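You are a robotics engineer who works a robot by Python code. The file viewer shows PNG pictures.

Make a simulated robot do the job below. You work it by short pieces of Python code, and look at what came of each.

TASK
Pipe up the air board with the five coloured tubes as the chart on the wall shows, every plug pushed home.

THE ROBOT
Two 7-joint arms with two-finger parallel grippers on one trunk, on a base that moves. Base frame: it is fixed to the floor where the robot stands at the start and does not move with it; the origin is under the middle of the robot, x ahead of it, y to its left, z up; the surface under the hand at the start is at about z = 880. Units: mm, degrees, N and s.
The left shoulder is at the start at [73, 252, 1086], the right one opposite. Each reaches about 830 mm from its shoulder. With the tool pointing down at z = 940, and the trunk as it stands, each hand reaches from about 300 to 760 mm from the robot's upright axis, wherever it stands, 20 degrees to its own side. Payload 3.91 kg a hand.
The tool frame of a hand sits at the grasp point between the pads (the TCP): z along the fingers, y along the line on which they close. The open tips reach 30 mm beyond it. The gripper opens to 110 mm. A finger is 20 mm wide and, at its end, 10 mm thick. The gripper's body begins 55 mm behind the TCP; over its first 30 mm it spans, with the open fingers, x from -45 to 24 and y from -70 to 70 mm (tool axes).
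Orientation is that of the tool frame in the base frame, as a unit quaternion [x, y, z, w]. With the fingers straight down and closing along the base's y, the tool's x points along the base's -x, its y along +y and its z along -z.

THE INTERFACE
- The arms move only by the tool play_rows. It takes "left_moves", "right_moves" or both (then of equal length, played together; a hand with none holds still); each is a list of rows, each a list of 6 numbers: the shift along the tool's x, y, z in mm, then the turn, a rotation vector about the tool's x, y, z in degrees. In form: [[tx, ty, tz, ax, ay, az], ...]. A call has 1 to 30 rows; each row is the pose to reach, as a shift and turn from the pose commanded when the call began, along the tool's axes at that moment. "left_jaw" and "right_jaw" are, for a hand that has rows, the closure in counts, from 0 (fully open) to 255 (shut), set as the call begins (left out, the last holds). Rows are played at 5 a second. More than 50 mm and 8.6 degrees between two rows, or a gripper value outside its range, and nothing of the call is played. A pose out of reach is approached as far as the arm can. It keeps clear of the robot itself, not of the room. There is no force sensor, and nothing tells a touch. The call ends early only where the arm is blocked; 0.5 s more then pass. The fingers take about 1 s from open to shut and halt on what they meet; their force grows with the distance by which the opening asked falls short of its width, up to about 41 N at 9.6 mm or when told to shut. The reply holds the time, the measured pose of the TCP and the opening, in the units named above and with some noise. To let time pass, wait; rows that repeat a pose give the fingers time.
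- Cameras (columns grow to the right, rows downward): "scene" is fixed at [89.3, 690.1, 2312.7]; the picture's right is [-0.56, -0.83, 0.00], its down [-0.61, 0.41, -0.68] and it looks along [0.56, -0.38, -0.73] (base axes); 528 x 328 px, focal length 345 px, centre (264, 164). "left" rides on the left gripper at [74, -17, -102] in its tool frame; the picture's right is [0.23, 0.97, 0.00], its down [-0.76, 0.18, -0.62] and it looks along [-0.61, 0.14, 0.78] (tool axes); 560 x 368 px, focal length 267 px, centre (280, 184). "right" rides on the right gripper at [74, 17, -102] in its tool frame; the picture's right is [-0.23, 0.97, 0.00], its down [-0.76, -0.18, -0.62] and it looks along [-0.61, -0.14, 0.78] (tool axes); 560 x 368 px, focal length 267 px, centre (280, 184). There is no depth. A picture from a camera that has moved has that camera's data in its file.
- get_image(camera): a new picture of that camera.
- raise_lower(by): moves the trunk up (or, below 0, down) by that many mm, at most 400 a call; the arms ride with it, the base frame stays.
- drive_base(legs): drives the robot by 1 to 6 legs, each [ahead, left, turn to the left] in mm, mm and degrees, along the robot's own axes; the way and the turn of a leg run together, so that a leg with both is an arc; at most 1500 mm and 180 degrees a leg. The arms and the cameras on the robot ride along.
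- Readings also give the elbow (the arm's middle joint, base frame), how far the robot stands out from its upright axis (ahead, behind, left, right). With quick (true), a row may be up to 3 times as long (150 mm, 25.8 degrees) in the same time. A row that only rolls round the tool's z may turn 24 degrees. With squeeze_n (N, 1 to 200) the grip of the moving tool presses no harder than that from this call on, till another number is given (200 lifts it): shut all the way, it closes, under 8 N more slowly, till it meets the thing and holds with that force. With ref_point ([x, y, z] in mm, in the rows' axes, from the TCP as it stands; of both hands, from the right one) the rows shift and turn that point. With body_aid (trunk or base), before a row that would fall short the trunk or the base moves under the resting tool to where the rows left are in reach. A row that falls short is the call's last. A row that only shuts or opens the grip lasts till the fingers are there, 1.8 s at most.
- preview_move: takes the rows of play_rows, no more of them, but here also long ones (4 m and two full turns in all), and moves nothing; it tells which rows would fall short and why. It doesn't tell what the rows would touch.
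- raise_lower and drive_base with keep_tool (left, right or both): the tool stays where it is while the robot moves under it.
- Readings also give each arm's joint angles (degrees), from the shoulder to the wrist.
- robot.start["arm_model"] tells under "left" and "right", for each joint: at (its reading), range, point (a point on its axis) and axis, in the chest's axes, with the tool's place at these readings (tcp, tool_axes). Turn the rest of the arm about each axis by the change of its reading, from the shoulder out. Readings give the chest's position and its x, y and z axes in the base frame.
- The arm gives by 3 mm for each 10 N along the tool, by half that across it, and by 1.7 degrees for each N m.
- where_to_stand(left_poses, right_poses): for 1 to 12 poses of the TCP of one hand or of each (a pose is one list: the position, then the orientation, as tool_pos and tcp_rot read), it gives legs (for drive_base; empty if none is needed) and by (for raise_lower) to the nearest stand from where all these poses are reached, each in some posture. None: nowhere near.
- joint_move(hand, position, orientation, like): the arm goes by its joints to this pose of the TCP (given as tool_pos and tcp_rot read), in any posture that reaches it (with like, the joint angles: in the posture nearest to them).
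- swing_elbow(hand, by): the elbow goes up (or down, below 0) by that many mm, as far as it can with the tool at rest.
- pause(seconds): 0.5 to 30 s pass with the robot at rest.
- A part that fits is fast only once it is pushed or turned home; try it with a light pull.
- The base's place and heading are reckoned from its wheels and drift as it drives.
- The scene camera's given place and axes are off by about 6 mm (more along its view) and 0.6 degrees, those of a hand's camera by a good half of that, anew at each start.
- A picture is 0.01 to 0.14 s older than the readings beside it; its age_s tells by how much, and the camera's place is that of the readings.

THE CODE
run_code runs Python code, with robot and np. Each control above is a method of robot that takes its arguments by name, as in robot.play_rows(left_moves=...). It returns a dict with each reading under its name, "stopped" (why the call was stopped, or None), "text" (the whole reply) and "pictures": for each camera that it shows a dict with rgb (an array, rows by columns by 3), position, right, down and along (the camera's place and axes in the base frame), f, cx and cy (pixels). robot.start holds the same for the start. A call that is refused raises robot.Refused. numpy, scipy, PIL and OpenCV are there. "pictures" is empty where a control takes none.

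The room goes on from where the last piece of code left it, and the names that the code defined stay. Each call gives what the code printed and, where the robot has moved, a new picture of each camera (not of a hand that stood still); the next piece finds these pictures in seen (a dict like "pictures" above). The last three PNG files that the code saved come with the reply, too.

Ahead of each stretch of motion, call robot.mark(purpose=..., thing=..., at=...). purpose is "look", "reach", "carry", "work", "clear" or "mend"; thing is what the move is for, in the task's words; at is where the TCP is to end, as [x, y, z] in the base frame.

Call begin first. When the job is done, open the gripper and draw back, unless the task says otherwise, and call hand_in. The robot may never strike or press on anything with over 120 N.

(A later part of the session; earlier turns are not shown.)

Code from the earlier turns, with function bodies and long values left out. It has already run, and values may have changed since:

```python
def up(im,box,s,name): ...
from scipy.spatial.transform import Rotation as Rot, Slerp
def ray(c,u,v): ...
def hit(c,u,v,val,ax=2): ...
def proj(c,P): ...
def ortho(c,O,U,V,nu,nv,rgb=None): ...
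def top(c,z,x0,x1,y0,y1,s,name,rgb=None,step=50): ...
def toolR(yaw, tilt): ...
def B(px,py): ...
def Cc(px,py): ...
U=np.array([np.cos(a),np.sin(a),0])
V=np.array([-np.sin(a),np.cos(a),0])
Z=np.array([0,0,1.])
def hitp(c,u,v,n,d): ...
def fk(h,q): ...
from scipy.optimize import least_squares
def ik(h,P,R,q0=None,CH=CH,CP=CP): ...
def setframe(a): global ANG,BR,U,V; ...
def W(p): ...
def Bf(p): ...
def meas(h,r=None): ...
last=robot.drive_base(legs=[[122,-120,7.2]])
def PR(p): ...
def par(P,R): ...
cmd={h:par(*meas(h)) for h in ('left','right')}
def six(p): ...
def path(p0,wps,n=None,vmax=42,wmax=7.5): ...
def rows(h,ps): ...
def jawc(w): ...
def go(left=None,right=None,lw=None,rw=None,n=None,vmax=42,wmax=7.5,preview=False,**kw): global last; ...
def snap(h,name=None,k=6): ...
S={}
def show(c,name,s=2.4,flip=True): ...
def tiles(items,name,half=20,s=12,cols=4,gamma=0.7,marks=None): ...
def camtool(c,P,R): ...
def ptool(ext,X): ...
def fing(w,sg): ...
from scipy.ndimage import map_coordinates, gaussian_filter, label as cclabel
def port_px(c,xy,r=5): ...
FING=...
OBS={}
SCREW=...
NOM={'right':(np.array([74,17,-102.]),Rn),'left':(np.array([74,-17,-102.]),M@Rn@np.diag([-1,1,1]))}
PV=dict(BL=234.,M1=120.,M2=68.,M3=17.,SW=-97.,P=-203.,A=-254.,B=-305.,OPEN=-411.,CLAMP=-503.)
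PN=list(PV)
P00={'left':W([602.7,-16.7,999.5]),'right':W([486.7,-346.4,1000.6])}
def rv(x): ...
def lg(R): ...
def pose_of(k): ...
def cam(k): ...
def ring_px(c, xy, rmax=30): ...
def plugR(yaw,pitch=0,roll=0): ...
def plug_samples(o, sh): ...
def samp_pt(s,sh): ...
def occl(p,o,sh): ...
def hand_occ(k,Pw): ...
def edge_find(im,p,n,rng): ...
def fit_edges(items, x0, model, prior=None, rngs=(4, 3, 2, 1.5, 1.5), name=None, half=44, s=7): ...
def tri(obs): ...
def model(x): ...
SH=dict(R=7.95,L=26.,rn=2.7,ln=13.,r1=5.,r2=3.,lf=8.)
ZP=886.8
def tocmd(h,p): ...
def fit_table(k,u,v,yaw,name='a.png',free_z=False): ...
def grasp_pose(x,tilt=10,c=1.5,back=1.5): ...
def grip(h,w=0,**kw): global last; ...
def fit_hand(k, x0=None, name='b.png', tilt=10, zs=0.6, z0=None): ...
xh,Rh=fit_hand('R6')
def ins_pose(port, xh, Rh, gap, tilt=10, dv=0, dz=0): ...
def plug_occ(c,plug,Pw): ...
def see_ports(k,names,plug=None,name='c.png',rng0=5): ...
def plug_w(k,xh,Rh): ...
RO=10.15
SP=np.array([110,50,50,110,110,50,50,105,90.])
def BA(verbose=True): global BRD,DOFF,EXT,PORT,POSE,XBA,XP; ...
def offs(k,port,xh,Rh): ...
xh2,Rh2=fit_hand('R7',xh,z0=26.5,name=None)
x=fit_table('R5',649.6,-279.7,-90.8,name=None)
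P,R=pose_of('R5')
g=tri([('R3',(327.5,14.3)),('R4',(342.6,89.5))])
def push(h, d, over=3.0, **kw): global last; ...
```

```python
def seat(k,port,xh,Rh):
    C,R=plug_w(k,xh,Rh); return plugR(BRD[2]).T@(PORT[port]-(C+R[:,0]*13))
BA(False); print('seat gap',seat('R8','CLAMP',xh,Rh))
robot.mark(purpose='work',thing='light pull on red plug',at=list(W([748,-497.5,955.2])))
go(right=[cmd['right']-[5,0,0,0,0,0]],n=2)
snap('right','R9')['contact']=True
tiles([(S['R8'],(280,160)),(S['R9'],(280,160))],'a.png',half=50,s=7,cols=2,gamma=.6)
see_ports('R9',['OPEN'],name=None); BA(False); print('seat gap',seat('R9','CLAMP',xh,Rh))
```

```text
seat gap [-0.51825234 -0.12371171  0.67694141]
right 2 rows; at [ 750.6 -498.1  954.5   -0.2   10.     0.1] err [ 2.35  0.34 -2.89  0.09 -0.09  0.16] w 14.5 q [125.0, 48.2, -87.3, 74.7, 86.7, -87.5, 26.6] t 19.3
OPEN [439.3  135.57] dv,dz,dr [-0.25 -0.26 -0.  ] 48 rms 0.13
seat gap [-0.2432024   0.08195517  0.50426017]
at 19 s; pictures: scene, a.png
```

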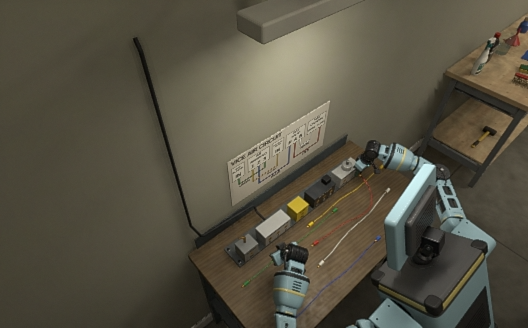

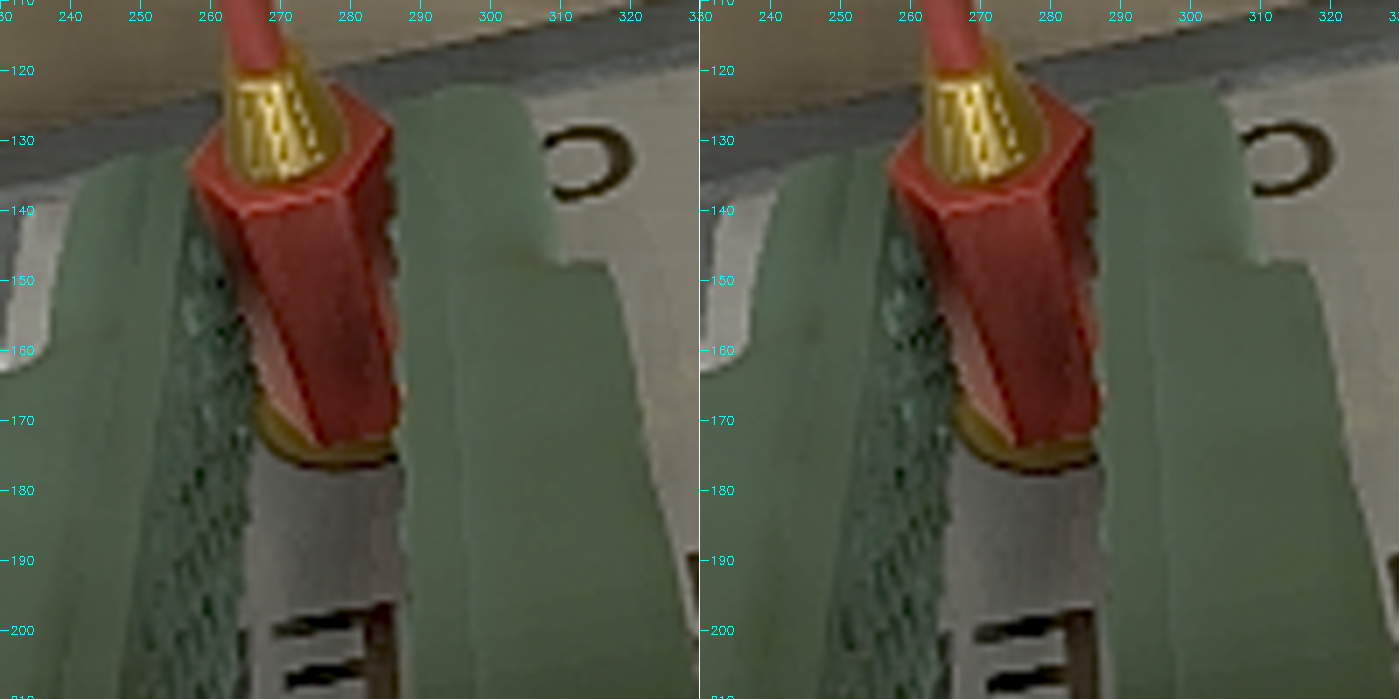

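```python
robot.mark(purpose='clear',thing='red plug in CLAMP port',at=list(W([735,-500,985])))
grip('right',32)
robot.mark(purpose='reach',thing='white tube, right plug',at=list(W([601,-556,955])))
go(right=[[738,-499,985,-2,10],[670,-530,990,-45,10],[601,-556,955,-88,10]])
snap('right','R10'); show(S['R10'],'a.png'); snap('scene','S3'); top(S['S3'],886,380,900,-650,550,1.1,'b.png')
```

```text
right w 32.4 err [ 1.07 -0.2  -0.29  0.09  0.02  0.15] None t 20.0
right 17 rows; at [ 600.3 -557.   954.1  -87.9    9.9    0.2] err [-0.68 -1.03 -0.9   0.1  -0.05  0.17] w 32.4 q [124.2, 68.4, -86.6, 104.1, 84.7, -101.7, 122.5] t 23.7
at 24 s; pictures: scene, right, a.png, b.png
```

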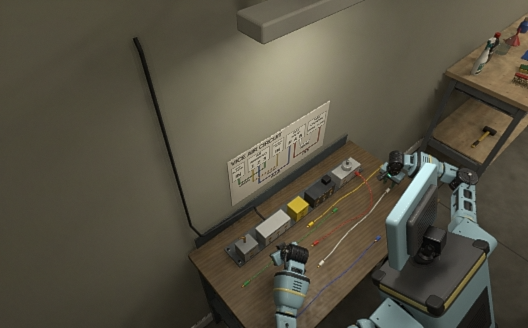

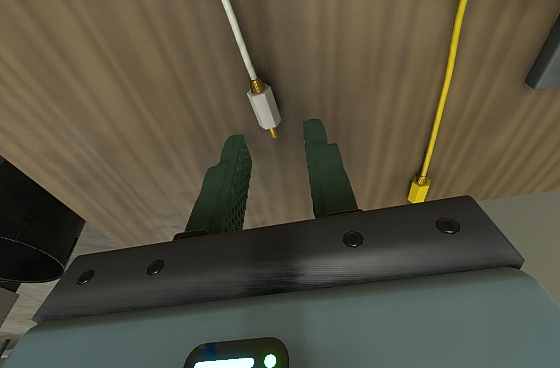

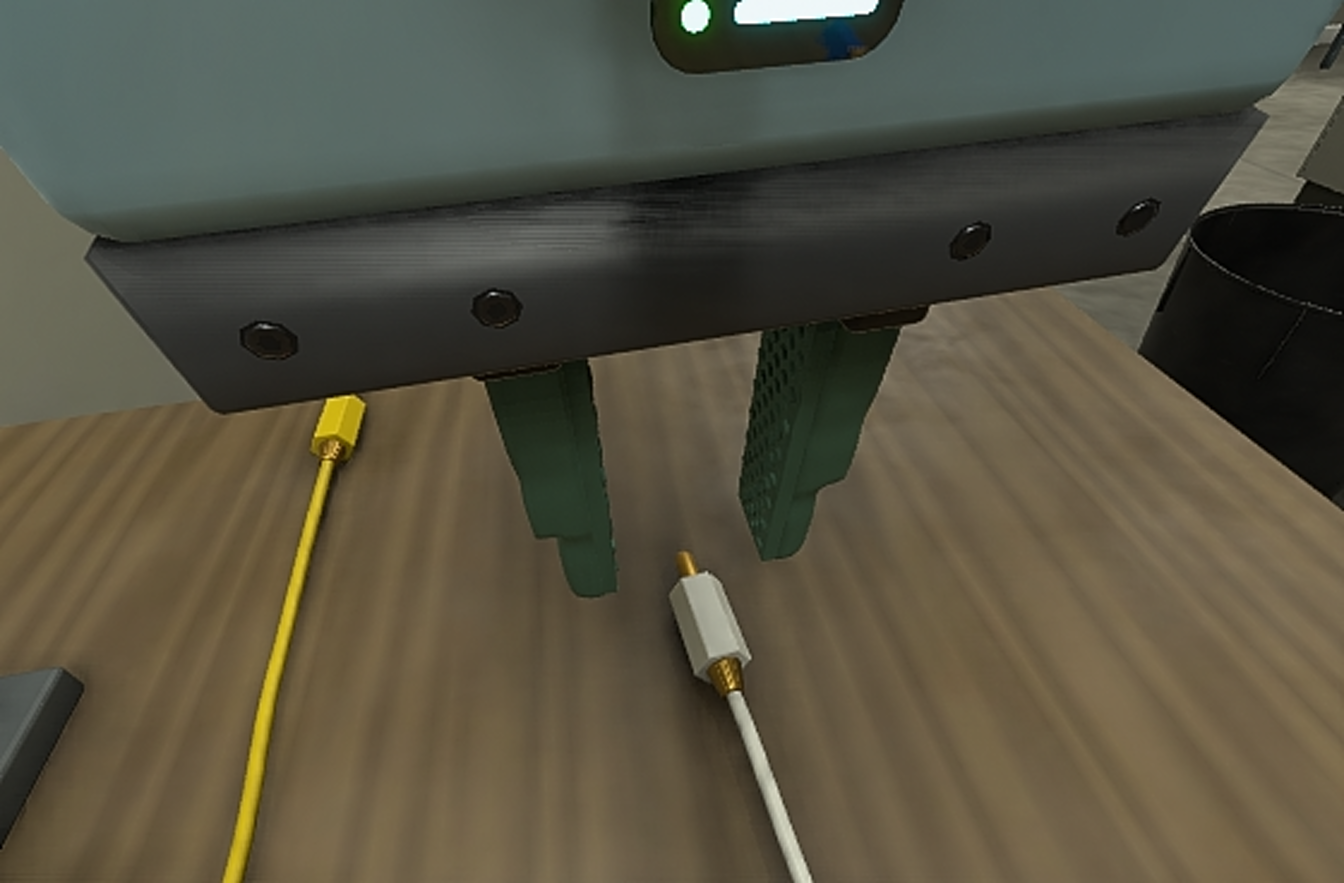

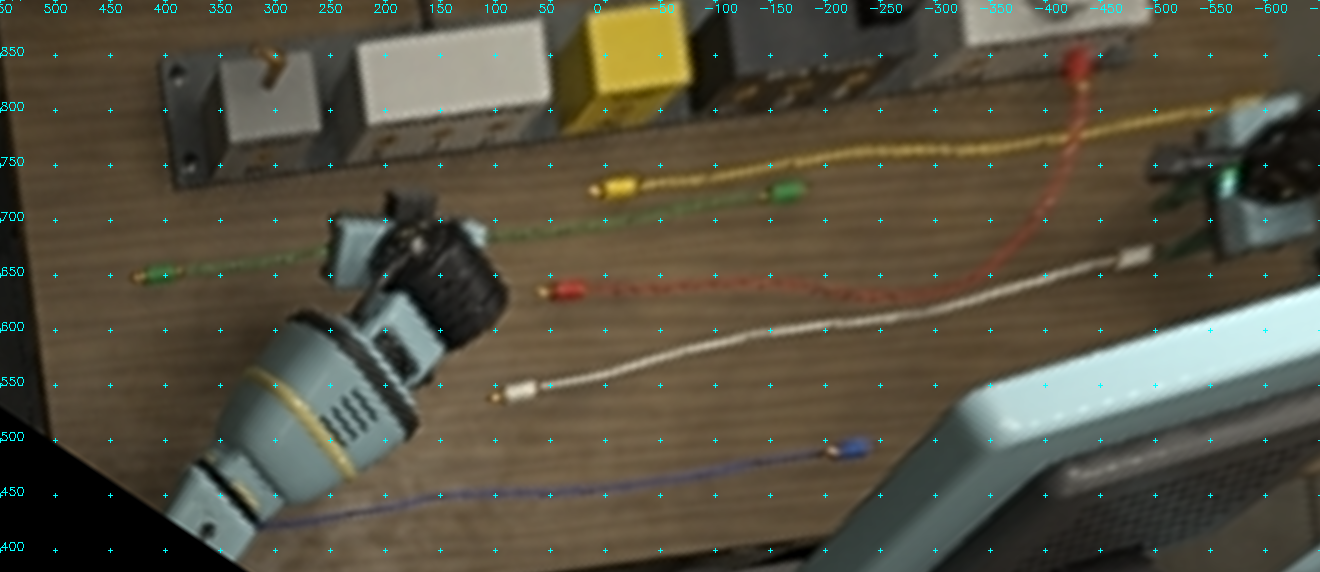

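```python
def find(k,rear,tip,name='a.png'):
    # rear: where the tube meets the ferrule; tip: end of the stem
    c=cam(k); a=Bf(hit(c,*rear,ZP)); b=Bf(hit(c,*tip,ZP)); d=(b-a)/np.linalg.norm(b-a); m=(a+b)/2-d*2.8
    print('length',np.linalg.norm(b-a).round(1))
    return fit_table(k,m[0],m[1],np.degrees(np.arctan2(d[1],d[0])),name)
x=find('R10',(254,81),(275,137))
```

```text
length 45.4
plug [ 594.77 -560.06  -84.9   886.8     0.12] 0.33 [73]
at 24 s; pictures: a.png
```

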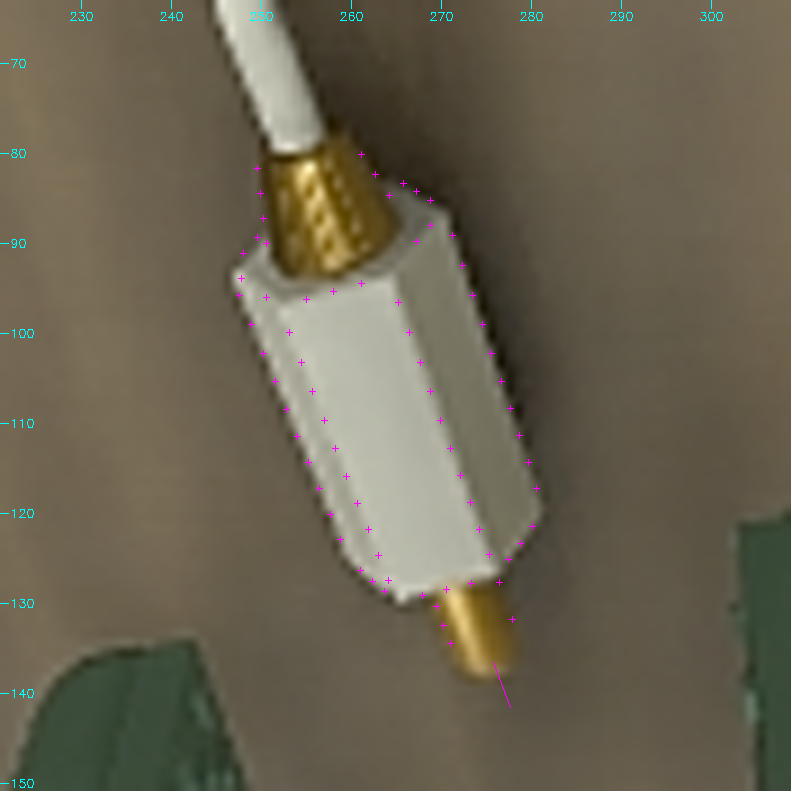

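```python
def pick(h,x,k,tilt=10,c=1.5,w=28,via=None):
    gp=grasp_pose(x,tilt,c); go(**{h:(via or [])+[tocmd(h,gp)],h[0]+'w':w},n=4)
    grip(h); snap(h,k); P,R=pose_of(k); t=R.T@(W([x[0],x[1],ZP])-P); print('expected in hand',t.round(2))
    return fit_hand(k,[t[0],0,t[2],0,0,0],tilt=tilt,zs=.4)
xh,Rh=pick('right',x,'R11')
```

```text
right 4 rows; at [ 595.3 -555.   913.4  -85.    10.1    0.1] err [ 1.65 -0.12 -0.54  0.01 -0.03  0.11] w 28.3 q [119.4, 69.7, -87.9, 106.7, 81.5, -96.6, 121.4] t 24.9
right w 14.6 err [ 1.65 -0.12 -0.54  0.01 -0.03  0.11] None t 25.5
expected in hand [-0.93 -0.49 26.72]
in hand [-2.1  -0.03 27.08  1.68  0.48  0.42] 0.54 [60] tip [-27.82   0.19  30.84]
at 26 s; pictures: scene, right, b.png
```

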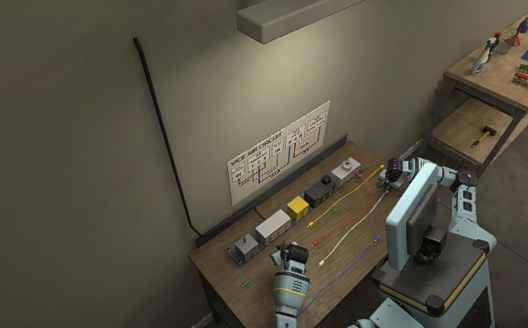

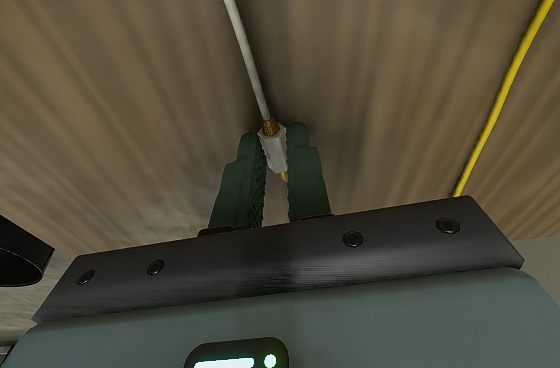

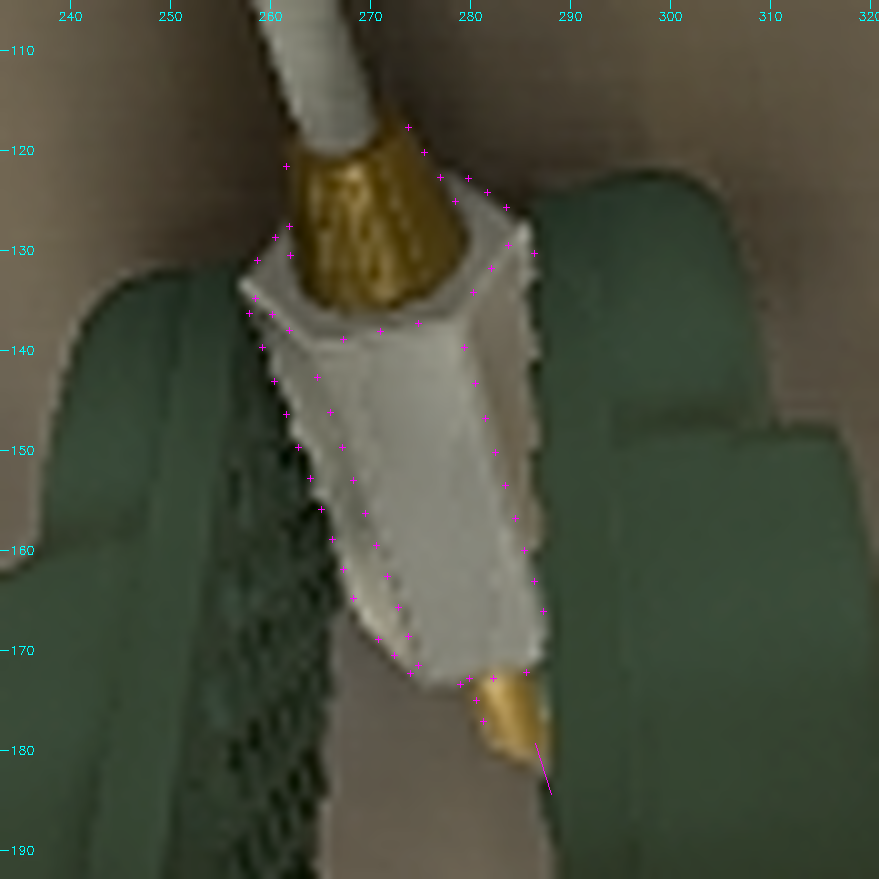

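```python
def fit_hand(k,x0=None,name='b.png',tilt=10,zs=.25,z0=None,ps=.3):
    P,R=pose_of(k); Rt=PR([0,0,0,0,tilt])[1]; R0=Rt.T@plugR(0)
    x0=np.array([-1.5,0,26.2,0,0,0.]) if x0 is None else np.array(x0,float); z0=x0[2] if z0 is None else z0
    def rel(x): return R0@Rot.from_euler('ZYX',[x[4],-x[3],x[5]],degrees=True).as_matrix()
    m=lambda x:([(P+R@x[:3],R@rel(x))],SH)
    x,c2,n=fit_edges([k],x0,m,prior=lambda x:np.array([x[1]/1.,(x[2]-z0)/zs,x[3]/ps,x[4]/.3,(x[5]-x0[5])/10]),name=name,s=10)
    tip=x[:3]+rel(x)[:,0]*(SH['L']/2+SH['ln']); print('in hand',x.round(2),c2,n,'tip',tip.round(2)); return x,rel(x)
xr,Rr_=fit_hand('R7',name=None,z0=25.7); print('red seat',seat('R8','CLAMP',xr,Rr_),seat('R9','CLAMP',xr,Rr_))
xh,Rh=fit_hand('R11',name=None,z0=26.4)
pre=ins_pose('OPEN',xh,Rh,14); print(pre)
robot.mark(purpose='carry',thing='white tube to vice cylinder OPEN',at=list(W(pre[:3])))
go(right=[[600,-555,955,-78,10],[650,-505,985,-40,10],[700,-425,972,-6,10],tocmd('right',pre)],vmax=34)
snap('right','R12'); xh2,Rh2=fit_hand('R12',xh,z0=26.4)
see_ports('R12',['B','OPEN','A'],plug_w('R12',xh2,Rh2)); BA()
print(offs('R12','OPEN',xh,Rh),offs('R12','OPEN',xh2,Rh2))
snap('scene','S4'); top(S['S4'],886,380,900,-650,550,1.1,'a.png')
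```

```text
in hand [-1.58  0.06 25.74 -0.06 -0.34 -1.17] 0.59 [55] tip [-27.18  -0.1   30.29]
red seat [ 0.09206569 -0.59144903 -0.04861897] [ 0.35294236 -0.39337181 -0.18668404]
in hand [-1.67  0.05 26.5   0.1   0.08  0.76] 0.63 [58] tip [-27.28   0.09  30.97]
[ 724.0605461  -408.26984718  955.34653058   -0.16028152   10.            0.        ]
right 16 rows; at [ 723.5 -409.   955.3   -0.3   10.    -0.1] err [-0.08  0.16 -1.29 -0.09 -0.05 -0.06] w 14.6 q [123.2, 44.3, -85.9, 86.2, 84.9, -88.9, 41.9] t 29.1
in hand [-1.88  0.09 26.44 -0.08 -0.1   0.  ] 0.39 [59] tip [-27.48   0.05  30.99]
B [458.1  162.87] dv,dz,dr [ 1.02 -0.53 -0.76] 48 rms 0.23
OPEN [291.61 191.6 ] dv,dz,dr [ 0.38 -0.49  0.  ] 17 rms 0.09
A [550.38 147.43] dv,dz,dr [ 2.01 -0.18 -0.01] 26 rms 0.45
chi2/n 0.61 extL [-0.72 -3.23  2.66  0.14 -0.2   0.29] extR [ 1.02  3.15 -2.5   0.22 -0.17 -0.14] D [-0.46 -0.29  0.53 -0.01  0.05 -0.11  0.33  0.4  -0.98  0.03  0.02  0.04]
board [770.9  929.83  -0.16] [0.36 0.6  0.07] v [ 226.4  116.5   66.5   16.6  -93.4 -203.4 -253.4 -303.6 -408.6 -498.6] worst px (0.35, 'R12')
[13.44312782  0.73206012  0.42244972] [13.24595587  0.77631395  0.40165755]
at 29 s; pictures: scene, right, b.png, c.png, a.png
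```

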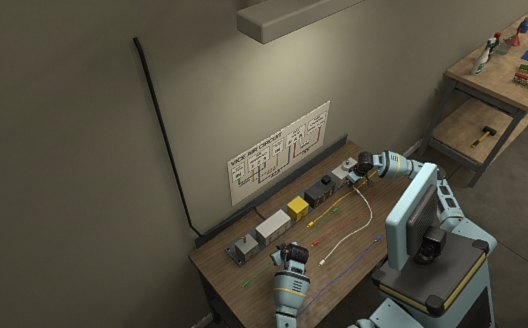

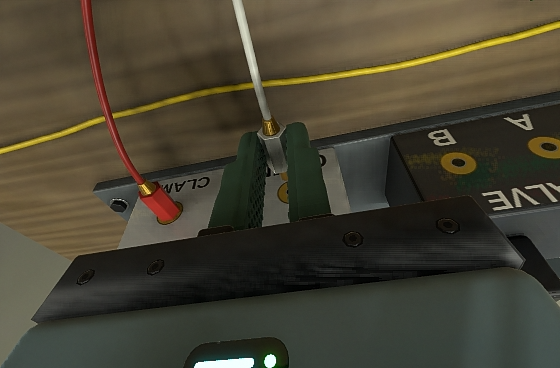

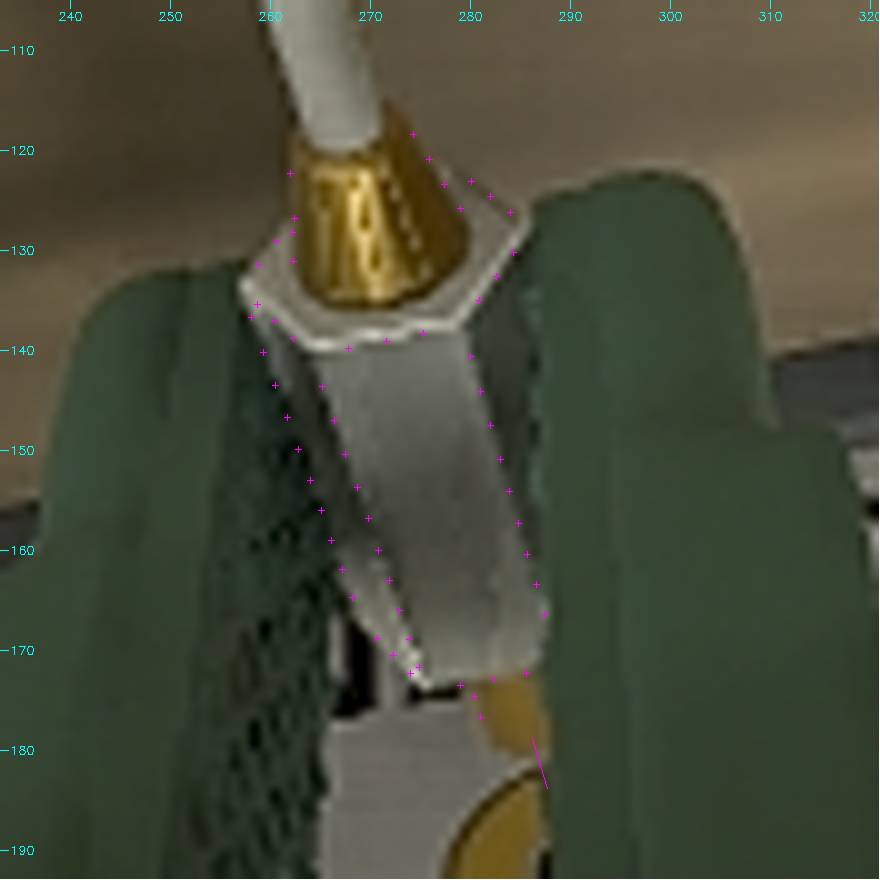

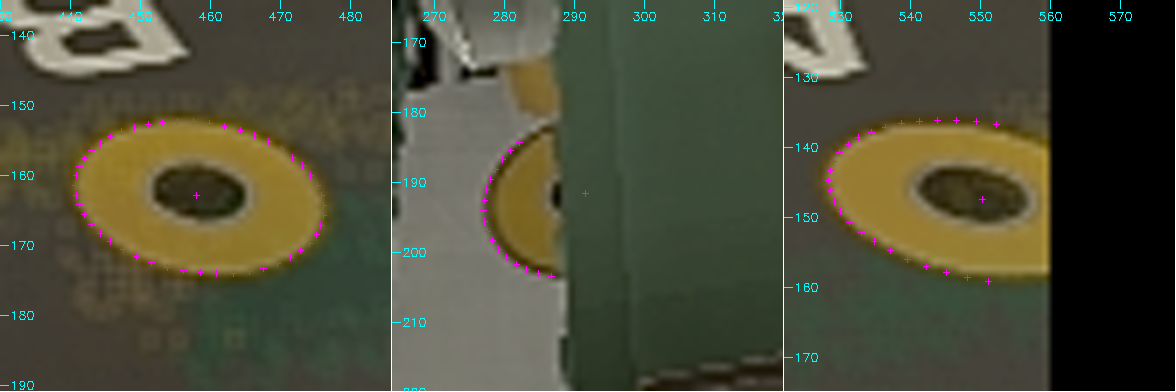

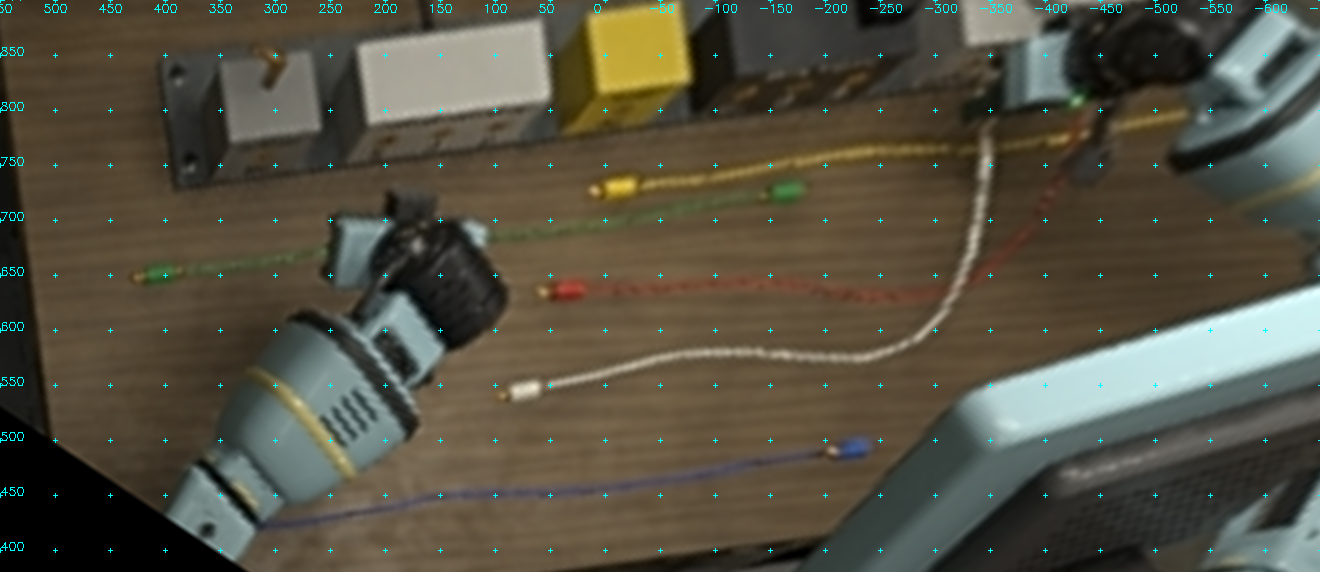

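```python
del OBS['R12']['A']; BA(False)
d=offs('R12','OPEN',xh2,Rh2); print(d)
def push(h,d,over=3.,pull=2.,**kw):
    global last
    a=np.radians(BRD[2]); ax=np.array([np.cos(a),np.sin(a),0,0,0,0]); lat=np.array([0,d[1],d[2],0,0,0]); g=d[0]
    ss=[g*.25,g*.6,g-1.5,g+2,g+6,g+10,g+13,g+13+over,g+13+over,g+13,g+13-pull]; ls=[.7]+[1]*10
    ps=[cmd[h]+s*ax+l*lat for s,l in zip(ss,ls)]
    last=robot.play_rows(**{h+'_moves':rows(h,ps)},**kw); cmd[h]=ps[-1].copy(); m=par(*meas(h))
    print(h,'at',m.round(1),'err',(m-cmd[h]).round(2),'w',last[h+'_width'],last['stopped'],'t',last['time_s'])
robot.mark(purpose='work',thing='white plug into OPEN port',at=list(W([750,-408.3,955.3])))
push('right',d+[0,.2,-.2],over=3.3)
snap('right','R13')['contact']=True
see_ports('R13',['B'],name=None); BA(False); print('seat gap',seat('R13','OPEN',xh2,Rh2))
tiles([(S['R9'],(280,160)),(S['R13'],(280,160))],'a.png',half=50,s=7,cols=2,gamma=.6)
```

```text
[13.45623128  0.90636774  0.13443683]
right at [ 748.9 -408.3  956.1   -0.4   10.2   -0.1] err [ 0.85 -0.15 -0.42 -0.2   0.18 -0.06] w 14.6 None t 31.5
B [467.71 129.48] dv,dz,dr [ 0.31 -0.91 -0.75] 48 rms 0.24
seat gap [ 0.9069283  -0.27967483 -0.61890827]
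at 32 s; pictures: scene, right, a.png
```

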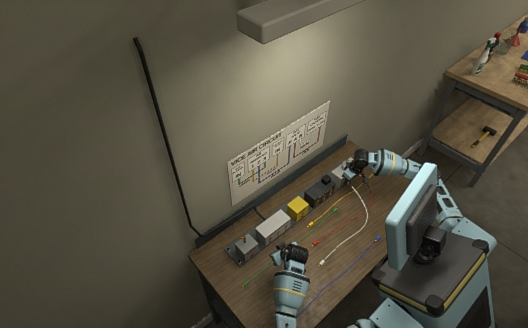

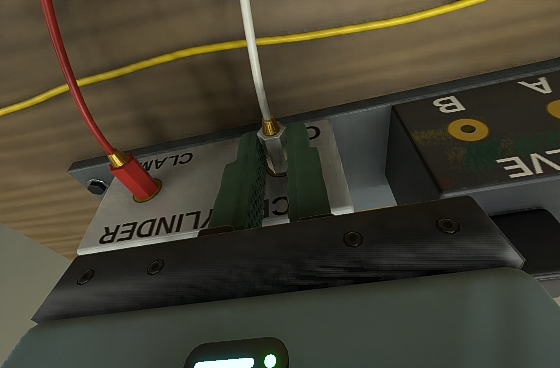

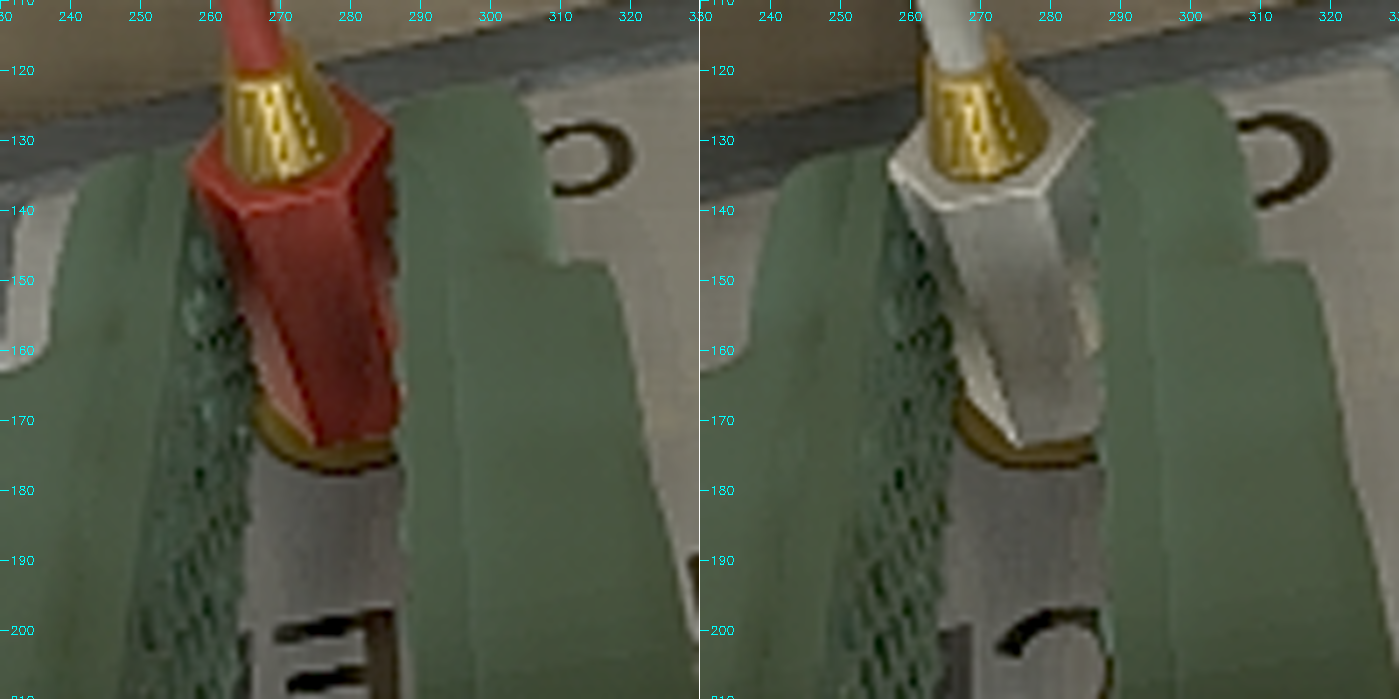

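```python
robot.mark(purpose='clear',thing='white plug in OPEN port',at=list(W([735,-405,990])))
grip('right',32)
snap('right','R14')
see_ports('R14',['B'],name=None); print('B px before/after',OBS['R13']['B'],OBS['R14']['B'])
BA(False)
def fit_port(k,port,name='b.png',roll=0):
    # plug on the port's axis: gap to the face, small offsets
    R=plugR(BRD[2]); m=lambda x:([(PORT[port]+R@[-13-x[0],x[1],x[2]],plugR(BRD[2]+x[4],x[3],x[5]))],SH)
    x,c2,n=fit_edges([k],[0,0,0,0,0,roll],m,prior=lambda x:np.array([x[1]/.3,x[2]/.05,x[3]/1,x[4]/1,(x[5]-roll)/10]),name=name,s=9)
    print(port,'gap,dv,dz,pitch,yaw,roll',x.round(2),c2,n)
fit_port('R14','OPEN'); fit_port('R14','CLAMP','c.png')
tiles([(S['R13'],(280,160)),(S['R14'],(280,160))],'a.png',half=50,s=7,cols=2,gamma=.6)
```

```text
right w 32.6 err [ 0.77 -0.04 -0.72 -0.2   0.18 -0.06] None t 32.1
B [467.03 131.88] dv,dz,dr [ 0.02 -0.11 -0.83] 48 rms 0.26
B px before/after [467.71354027 129.48378183] [467.03460991 131.87770749]
OPEN gap,dv,dz,pitch,yaw,roll [ 0.26  0.62  0.    0.61 -0.26 -1.26] 0.53 [71]
CLAMP gap,dv,dz,pitch,yaw,roll [ 0.18  0.64 -0.02  0.36 -0.63 -1.4 ] 0.63 [70]
at 32 s; pictures: scene, right, b.png, c.png, a.png
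```

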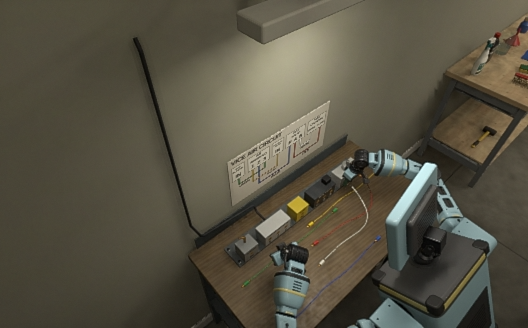

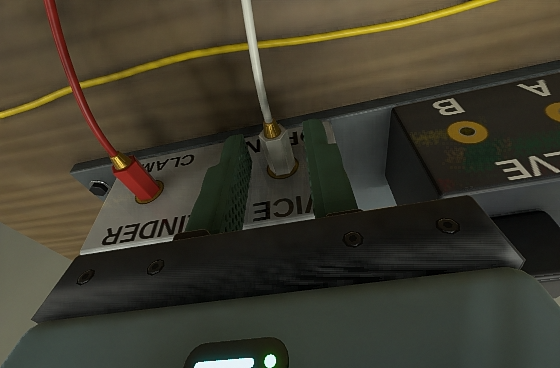

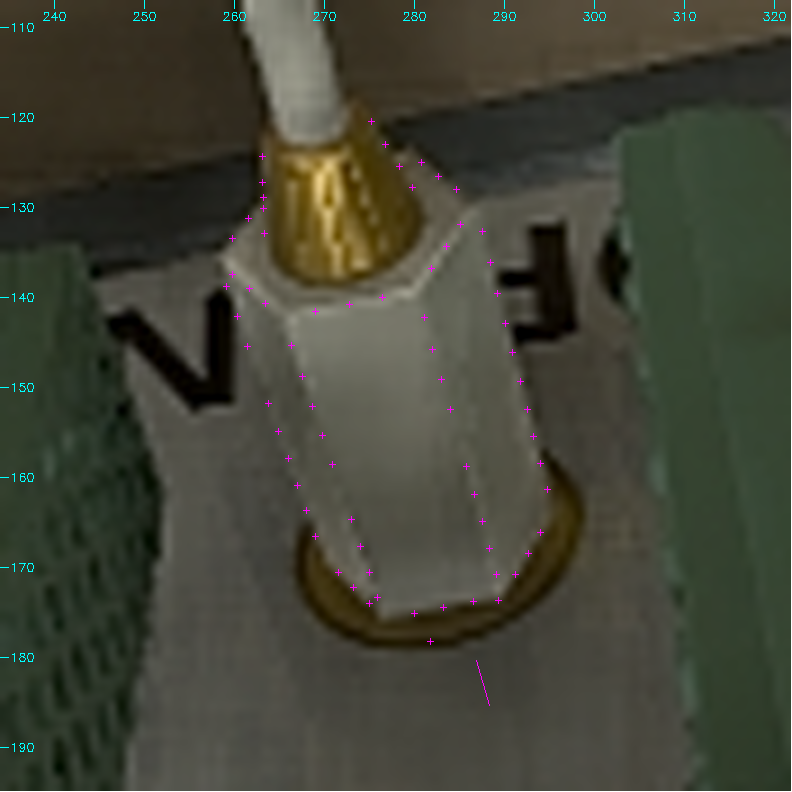

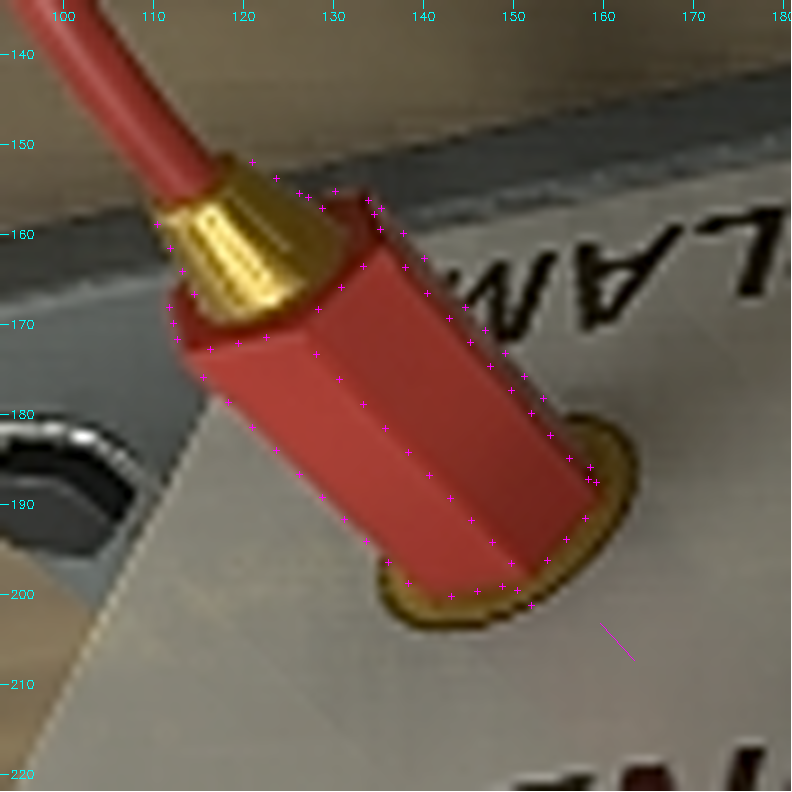

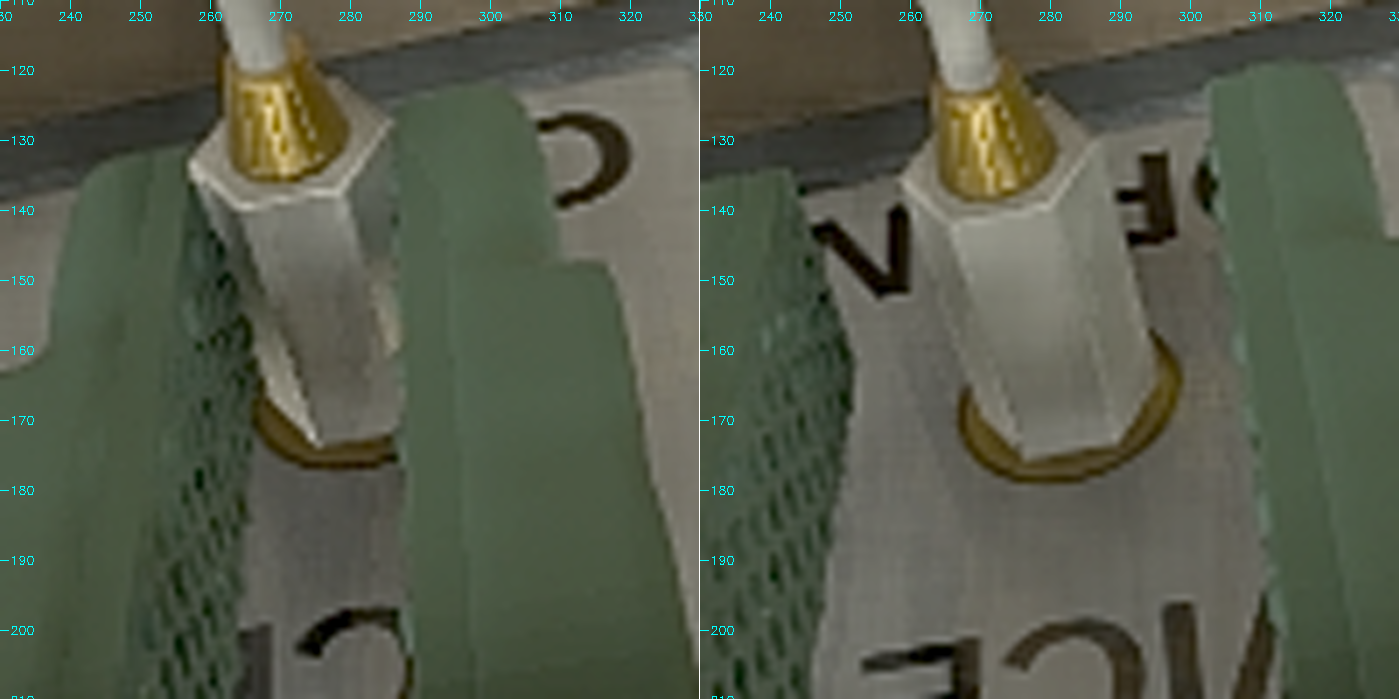

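```python
robot.mark(purpose='reach',thing='white tube, left plug',at=list(W([543,0,955])))
go(right=[[735,-405,988,2,10],[620,-180,995,50,10],[543,0,955,94,10]])
snap('right','R15'); show(S['R15'],'a.png')
```

```text
right 18 rows; at [544.8   1.4 955.2  94.    9.8  -0.1] err [ 1.78  1.43  0.2   0.03 -0.23 -0.15] w 32.6 q [121.6, -2.2, -83.0, 88.1, 91.7, -87.2, -3.7] t 36.0
at 36 s; pictures: scene, right, a.png
```

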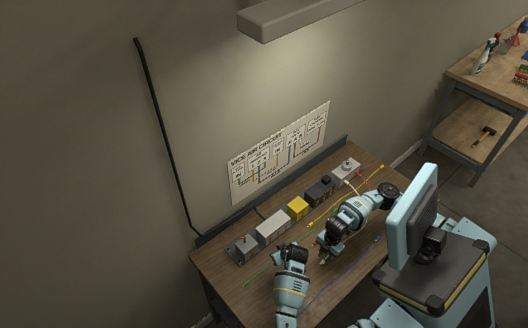

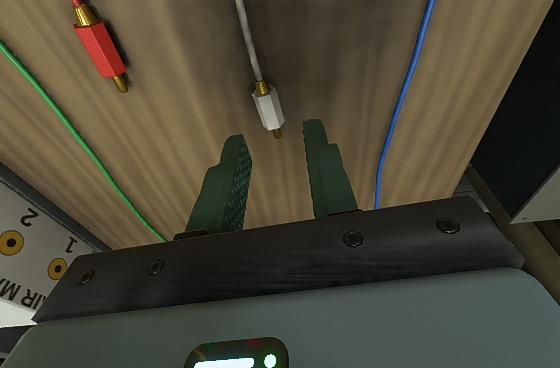

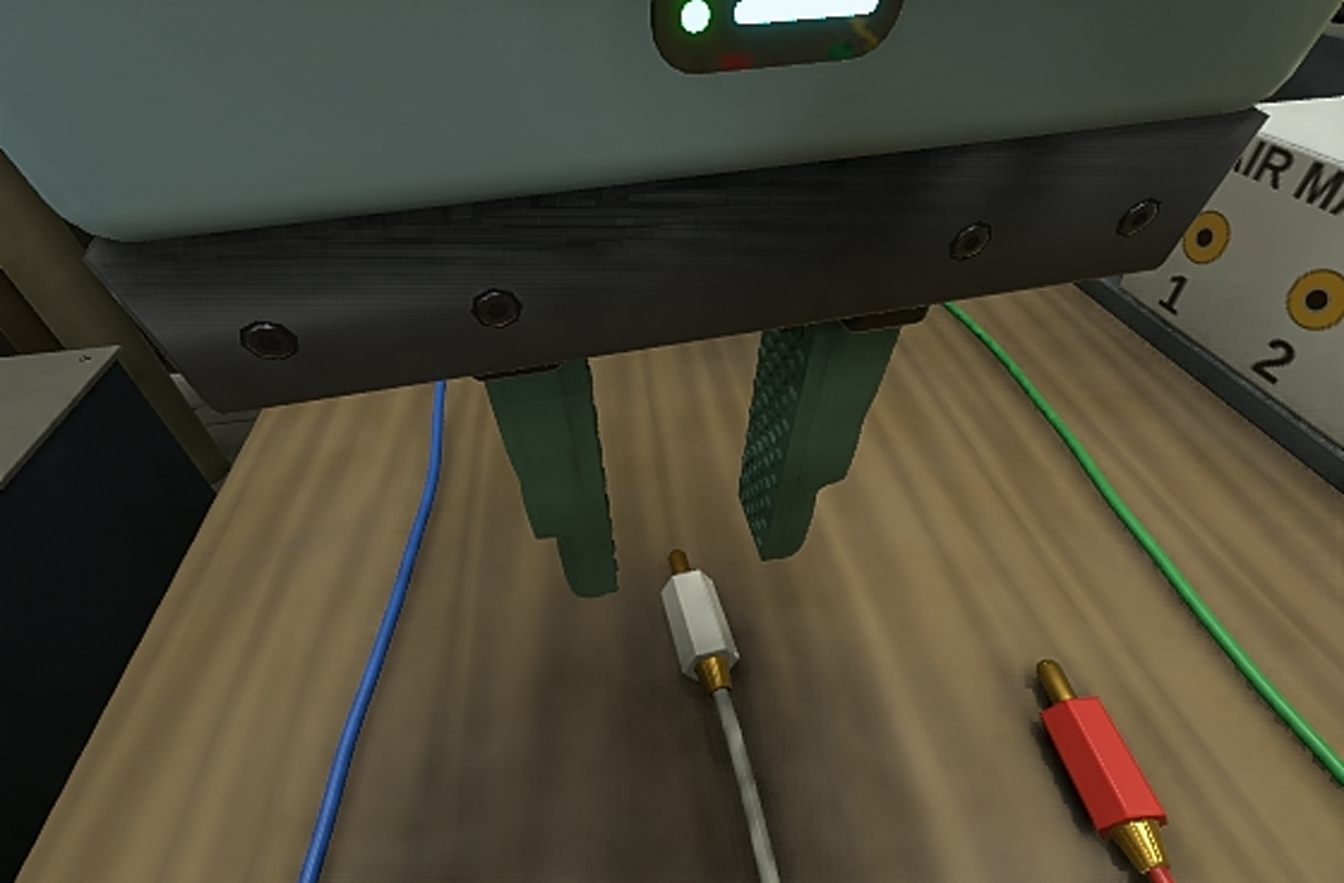

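```python
see_ports('R15',['M1','M2']); BA()
x=find('R15',(259.5,81),(278,138))
xRL=find('R15',(78,6),(125,92),'b.png')
```

```text
M1 hidden
M2 [ 10.97 242.83] dv,dz,dr [-0.   -0.66  0.01] 34 rms 0.16
chi2/n 0.57 extL [-0.87 -3.07  2.67  0.17 -0.15  0.31] extR [ 0.88  2.83 -2.52  0.12 -0.11 -0.23] D [-0.41 -0.27  0.51 -0.    0.05 -0.1   0.44  0.56 -0.94  0.05  0.   -0.  ]
board [770.99 929.72  -0.17] [0.32 0.59 0.06] v [ 226.5  116.5   66.6   16.6  -93.4 -203.3 -253.3 -303.4 -408.4 -498.5] worst px (0.12, 'R4')
length 46.3
plug [548.17   7.34  95.08 886.8   -0.99] 0.25 [74]
length 46.7
plug [633.07 -45.54  84.24 886.79  -0.58] 0.31 [64]
at 36 s; pictures: c.png, a.png, b.png
```

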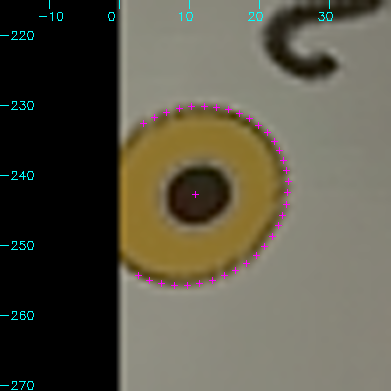

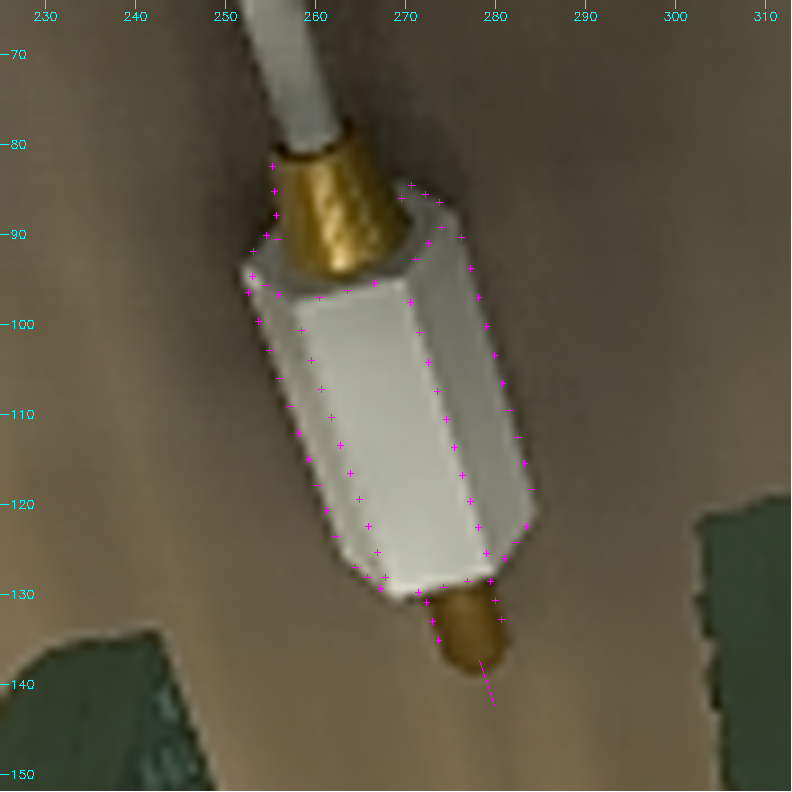

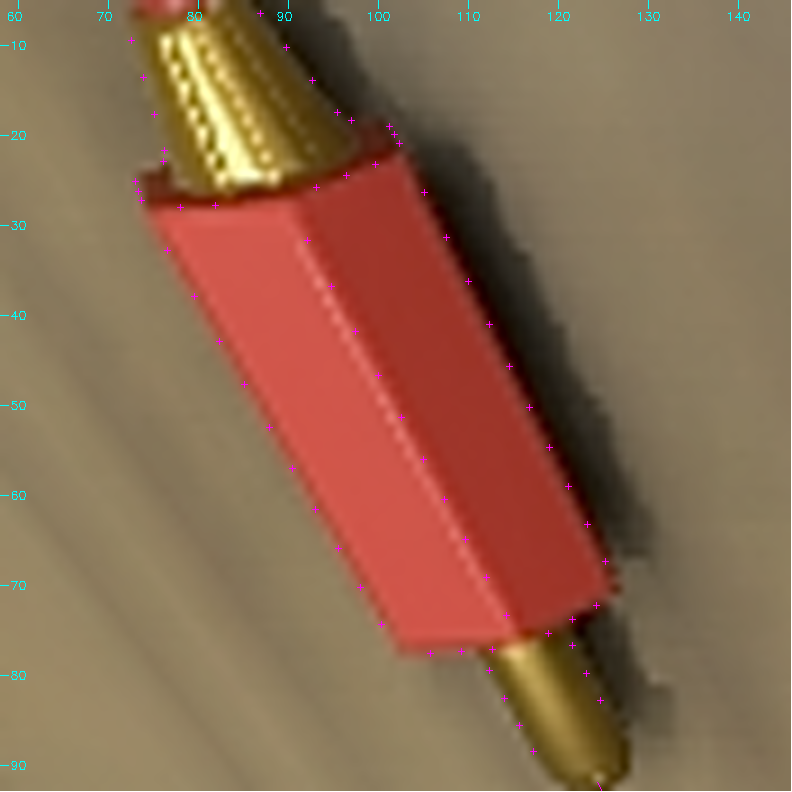

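```python
def pick(h,x,k,tilt=10,c=1.5,w=28,via=None):
    gp=grasp_pose(x,tilt,c); go(**{h:(via or [])+[tocmd(h,gp)],h[0]+'w':w},n=4)
    grip(h); snap(h,k); P,R=pose_of(k); t=R.T@(W([x[0],x[1],ZP])-P); print('expected in hand',t.round(2))
    return fit_hand(k,[t[0],0,t[2],0,0,0],tilt=tilt,name='a.png')
ROP={n:(9.4 if n in('P','A','B') else 10.15) for n in PN}
def see(k,names,plug=None,name='c.png'):
    global RO
    it=[]
    for n in names:
        RO=ROP[n]; see_ports(k,[n],plug,name=None)
        if n in OBS[k]:
            c=cam(k); C=hitp(c,*OBS[k][n],U,PORT[n]@U); th=np.linspace(0,2*np.pi,24,endpoint=False)
            it.append(((c,OBS[k][n]),list(proj(c,C+RO*(np.outer(np.cos(th),V)+np.outer(np.sin(th),Z))))+[OBS[k][n]]))
    if name and it: tiles([a for a,b in it],name,half=28,s=7,cols=min(3,len(it)),marks=[b for a,b in it])
def align(h,k,port,others,xh,Rh,tilt=10):
    snap(h,k); x2,R2=fit_hand(k,xh,tilt=tilt); see(k,[port]+others,plug_w(k,x2,R2)); BA()
    d=offs(k,port,x2,R2); print('port-tip',offs(k,port,xh,Rh).round(2),d.round(2)); return x2,R2,d
xh,Rh=pick('right',x,'R16')
if 13<last['right_width']<16:
    pre=ins_pose('B',xh,Rh,14); print(pre)
    robot.mark(purpose='carry',thing='white tube to vice valve B',at=list(W(pre[:3])))
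    go(right=[[562,-8,945,88,10],[640,-70,962,62,10],[695,-200,962,27,10],[712,-285,958,4,10],tocmd('right',pre)],vmax=34)
    xh2,Rh2,d=align('right','R17','B',['A','P'],xh,Rh)
```

```text
right 4 rows; at [548.3   1.  912.   95.1   9.7   0. ] err [ 0.18  0.24 -1.19  0.02 -0.24  0.  ] w 28.2 q [118.2, -2.0, -86.8, 87.4, 88.8, -83.5, -5.9] t 37.2
right w 14.2 err [ 0.18  0.24 -1.09  0.02 -0.24  0.  ] None t 37.8
expected in hand [-1.71 -0.18 26.24]
in hand [-1.9  -0.18 26.18  0.24 -0.06 -1.  ] 0.38 [48] tip [-27.52  -0.21  30.59]
[ 724.07149827 -303.00937461  955.0657216    -0.16558207   10.            0.        ]
right 18 rows; at [ 724.7 -302.2  955.7   -0.1    9.8   -0. ] err [ 1.18  1.32 -0.24  0.1  -0.22  0.02] w 14.2 q [123.2, 31.5, -86.5, 84.3, 84.3, -89.6, 52.5] t 41.9
in hand [-2.31 -0.16 26.21  0.02 -0.05 -0.54] 0.21 [46] tip [-27.92  -0.18  30.71]
B [289.53 192.46] dv,dz,dr [0.06 0.13 0.  ] 18 rms 0.07
A [365.14 179.76] dv,dz,dr [ 0.14  0.34 -0.04] 48 rms 0.08
P [447.13 165.98] dv,dz,dr [ 0.18  0.54 -0.08] 48 rms 0.09
chi2/n 0.56 extL [-0.87 -3.09  2.68  0.17 -0.15  0.31] extR [ 0.88  2.86 -2.51  0.14 -0.1  -0.23] D [-0.4  -0.26  0.52  0.    0.05 -0.1   0.49  0.57 -0.91  0.02  0.01  0.01]
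board [771.01 929.69  -0.17] [0.31 0.58 0.06] v [ 226.5  116.6   66.6   16.7  -93.3 -203.3 -253.3 -303.3 -408.4 -498.4] worst px (0.13, 'R7')
port-tip [13.54 -0.28  0.1 ] [13.13 -0.3   0.15]
at 42 s; pictures: scene, right, a.png, b.png, c.png
```

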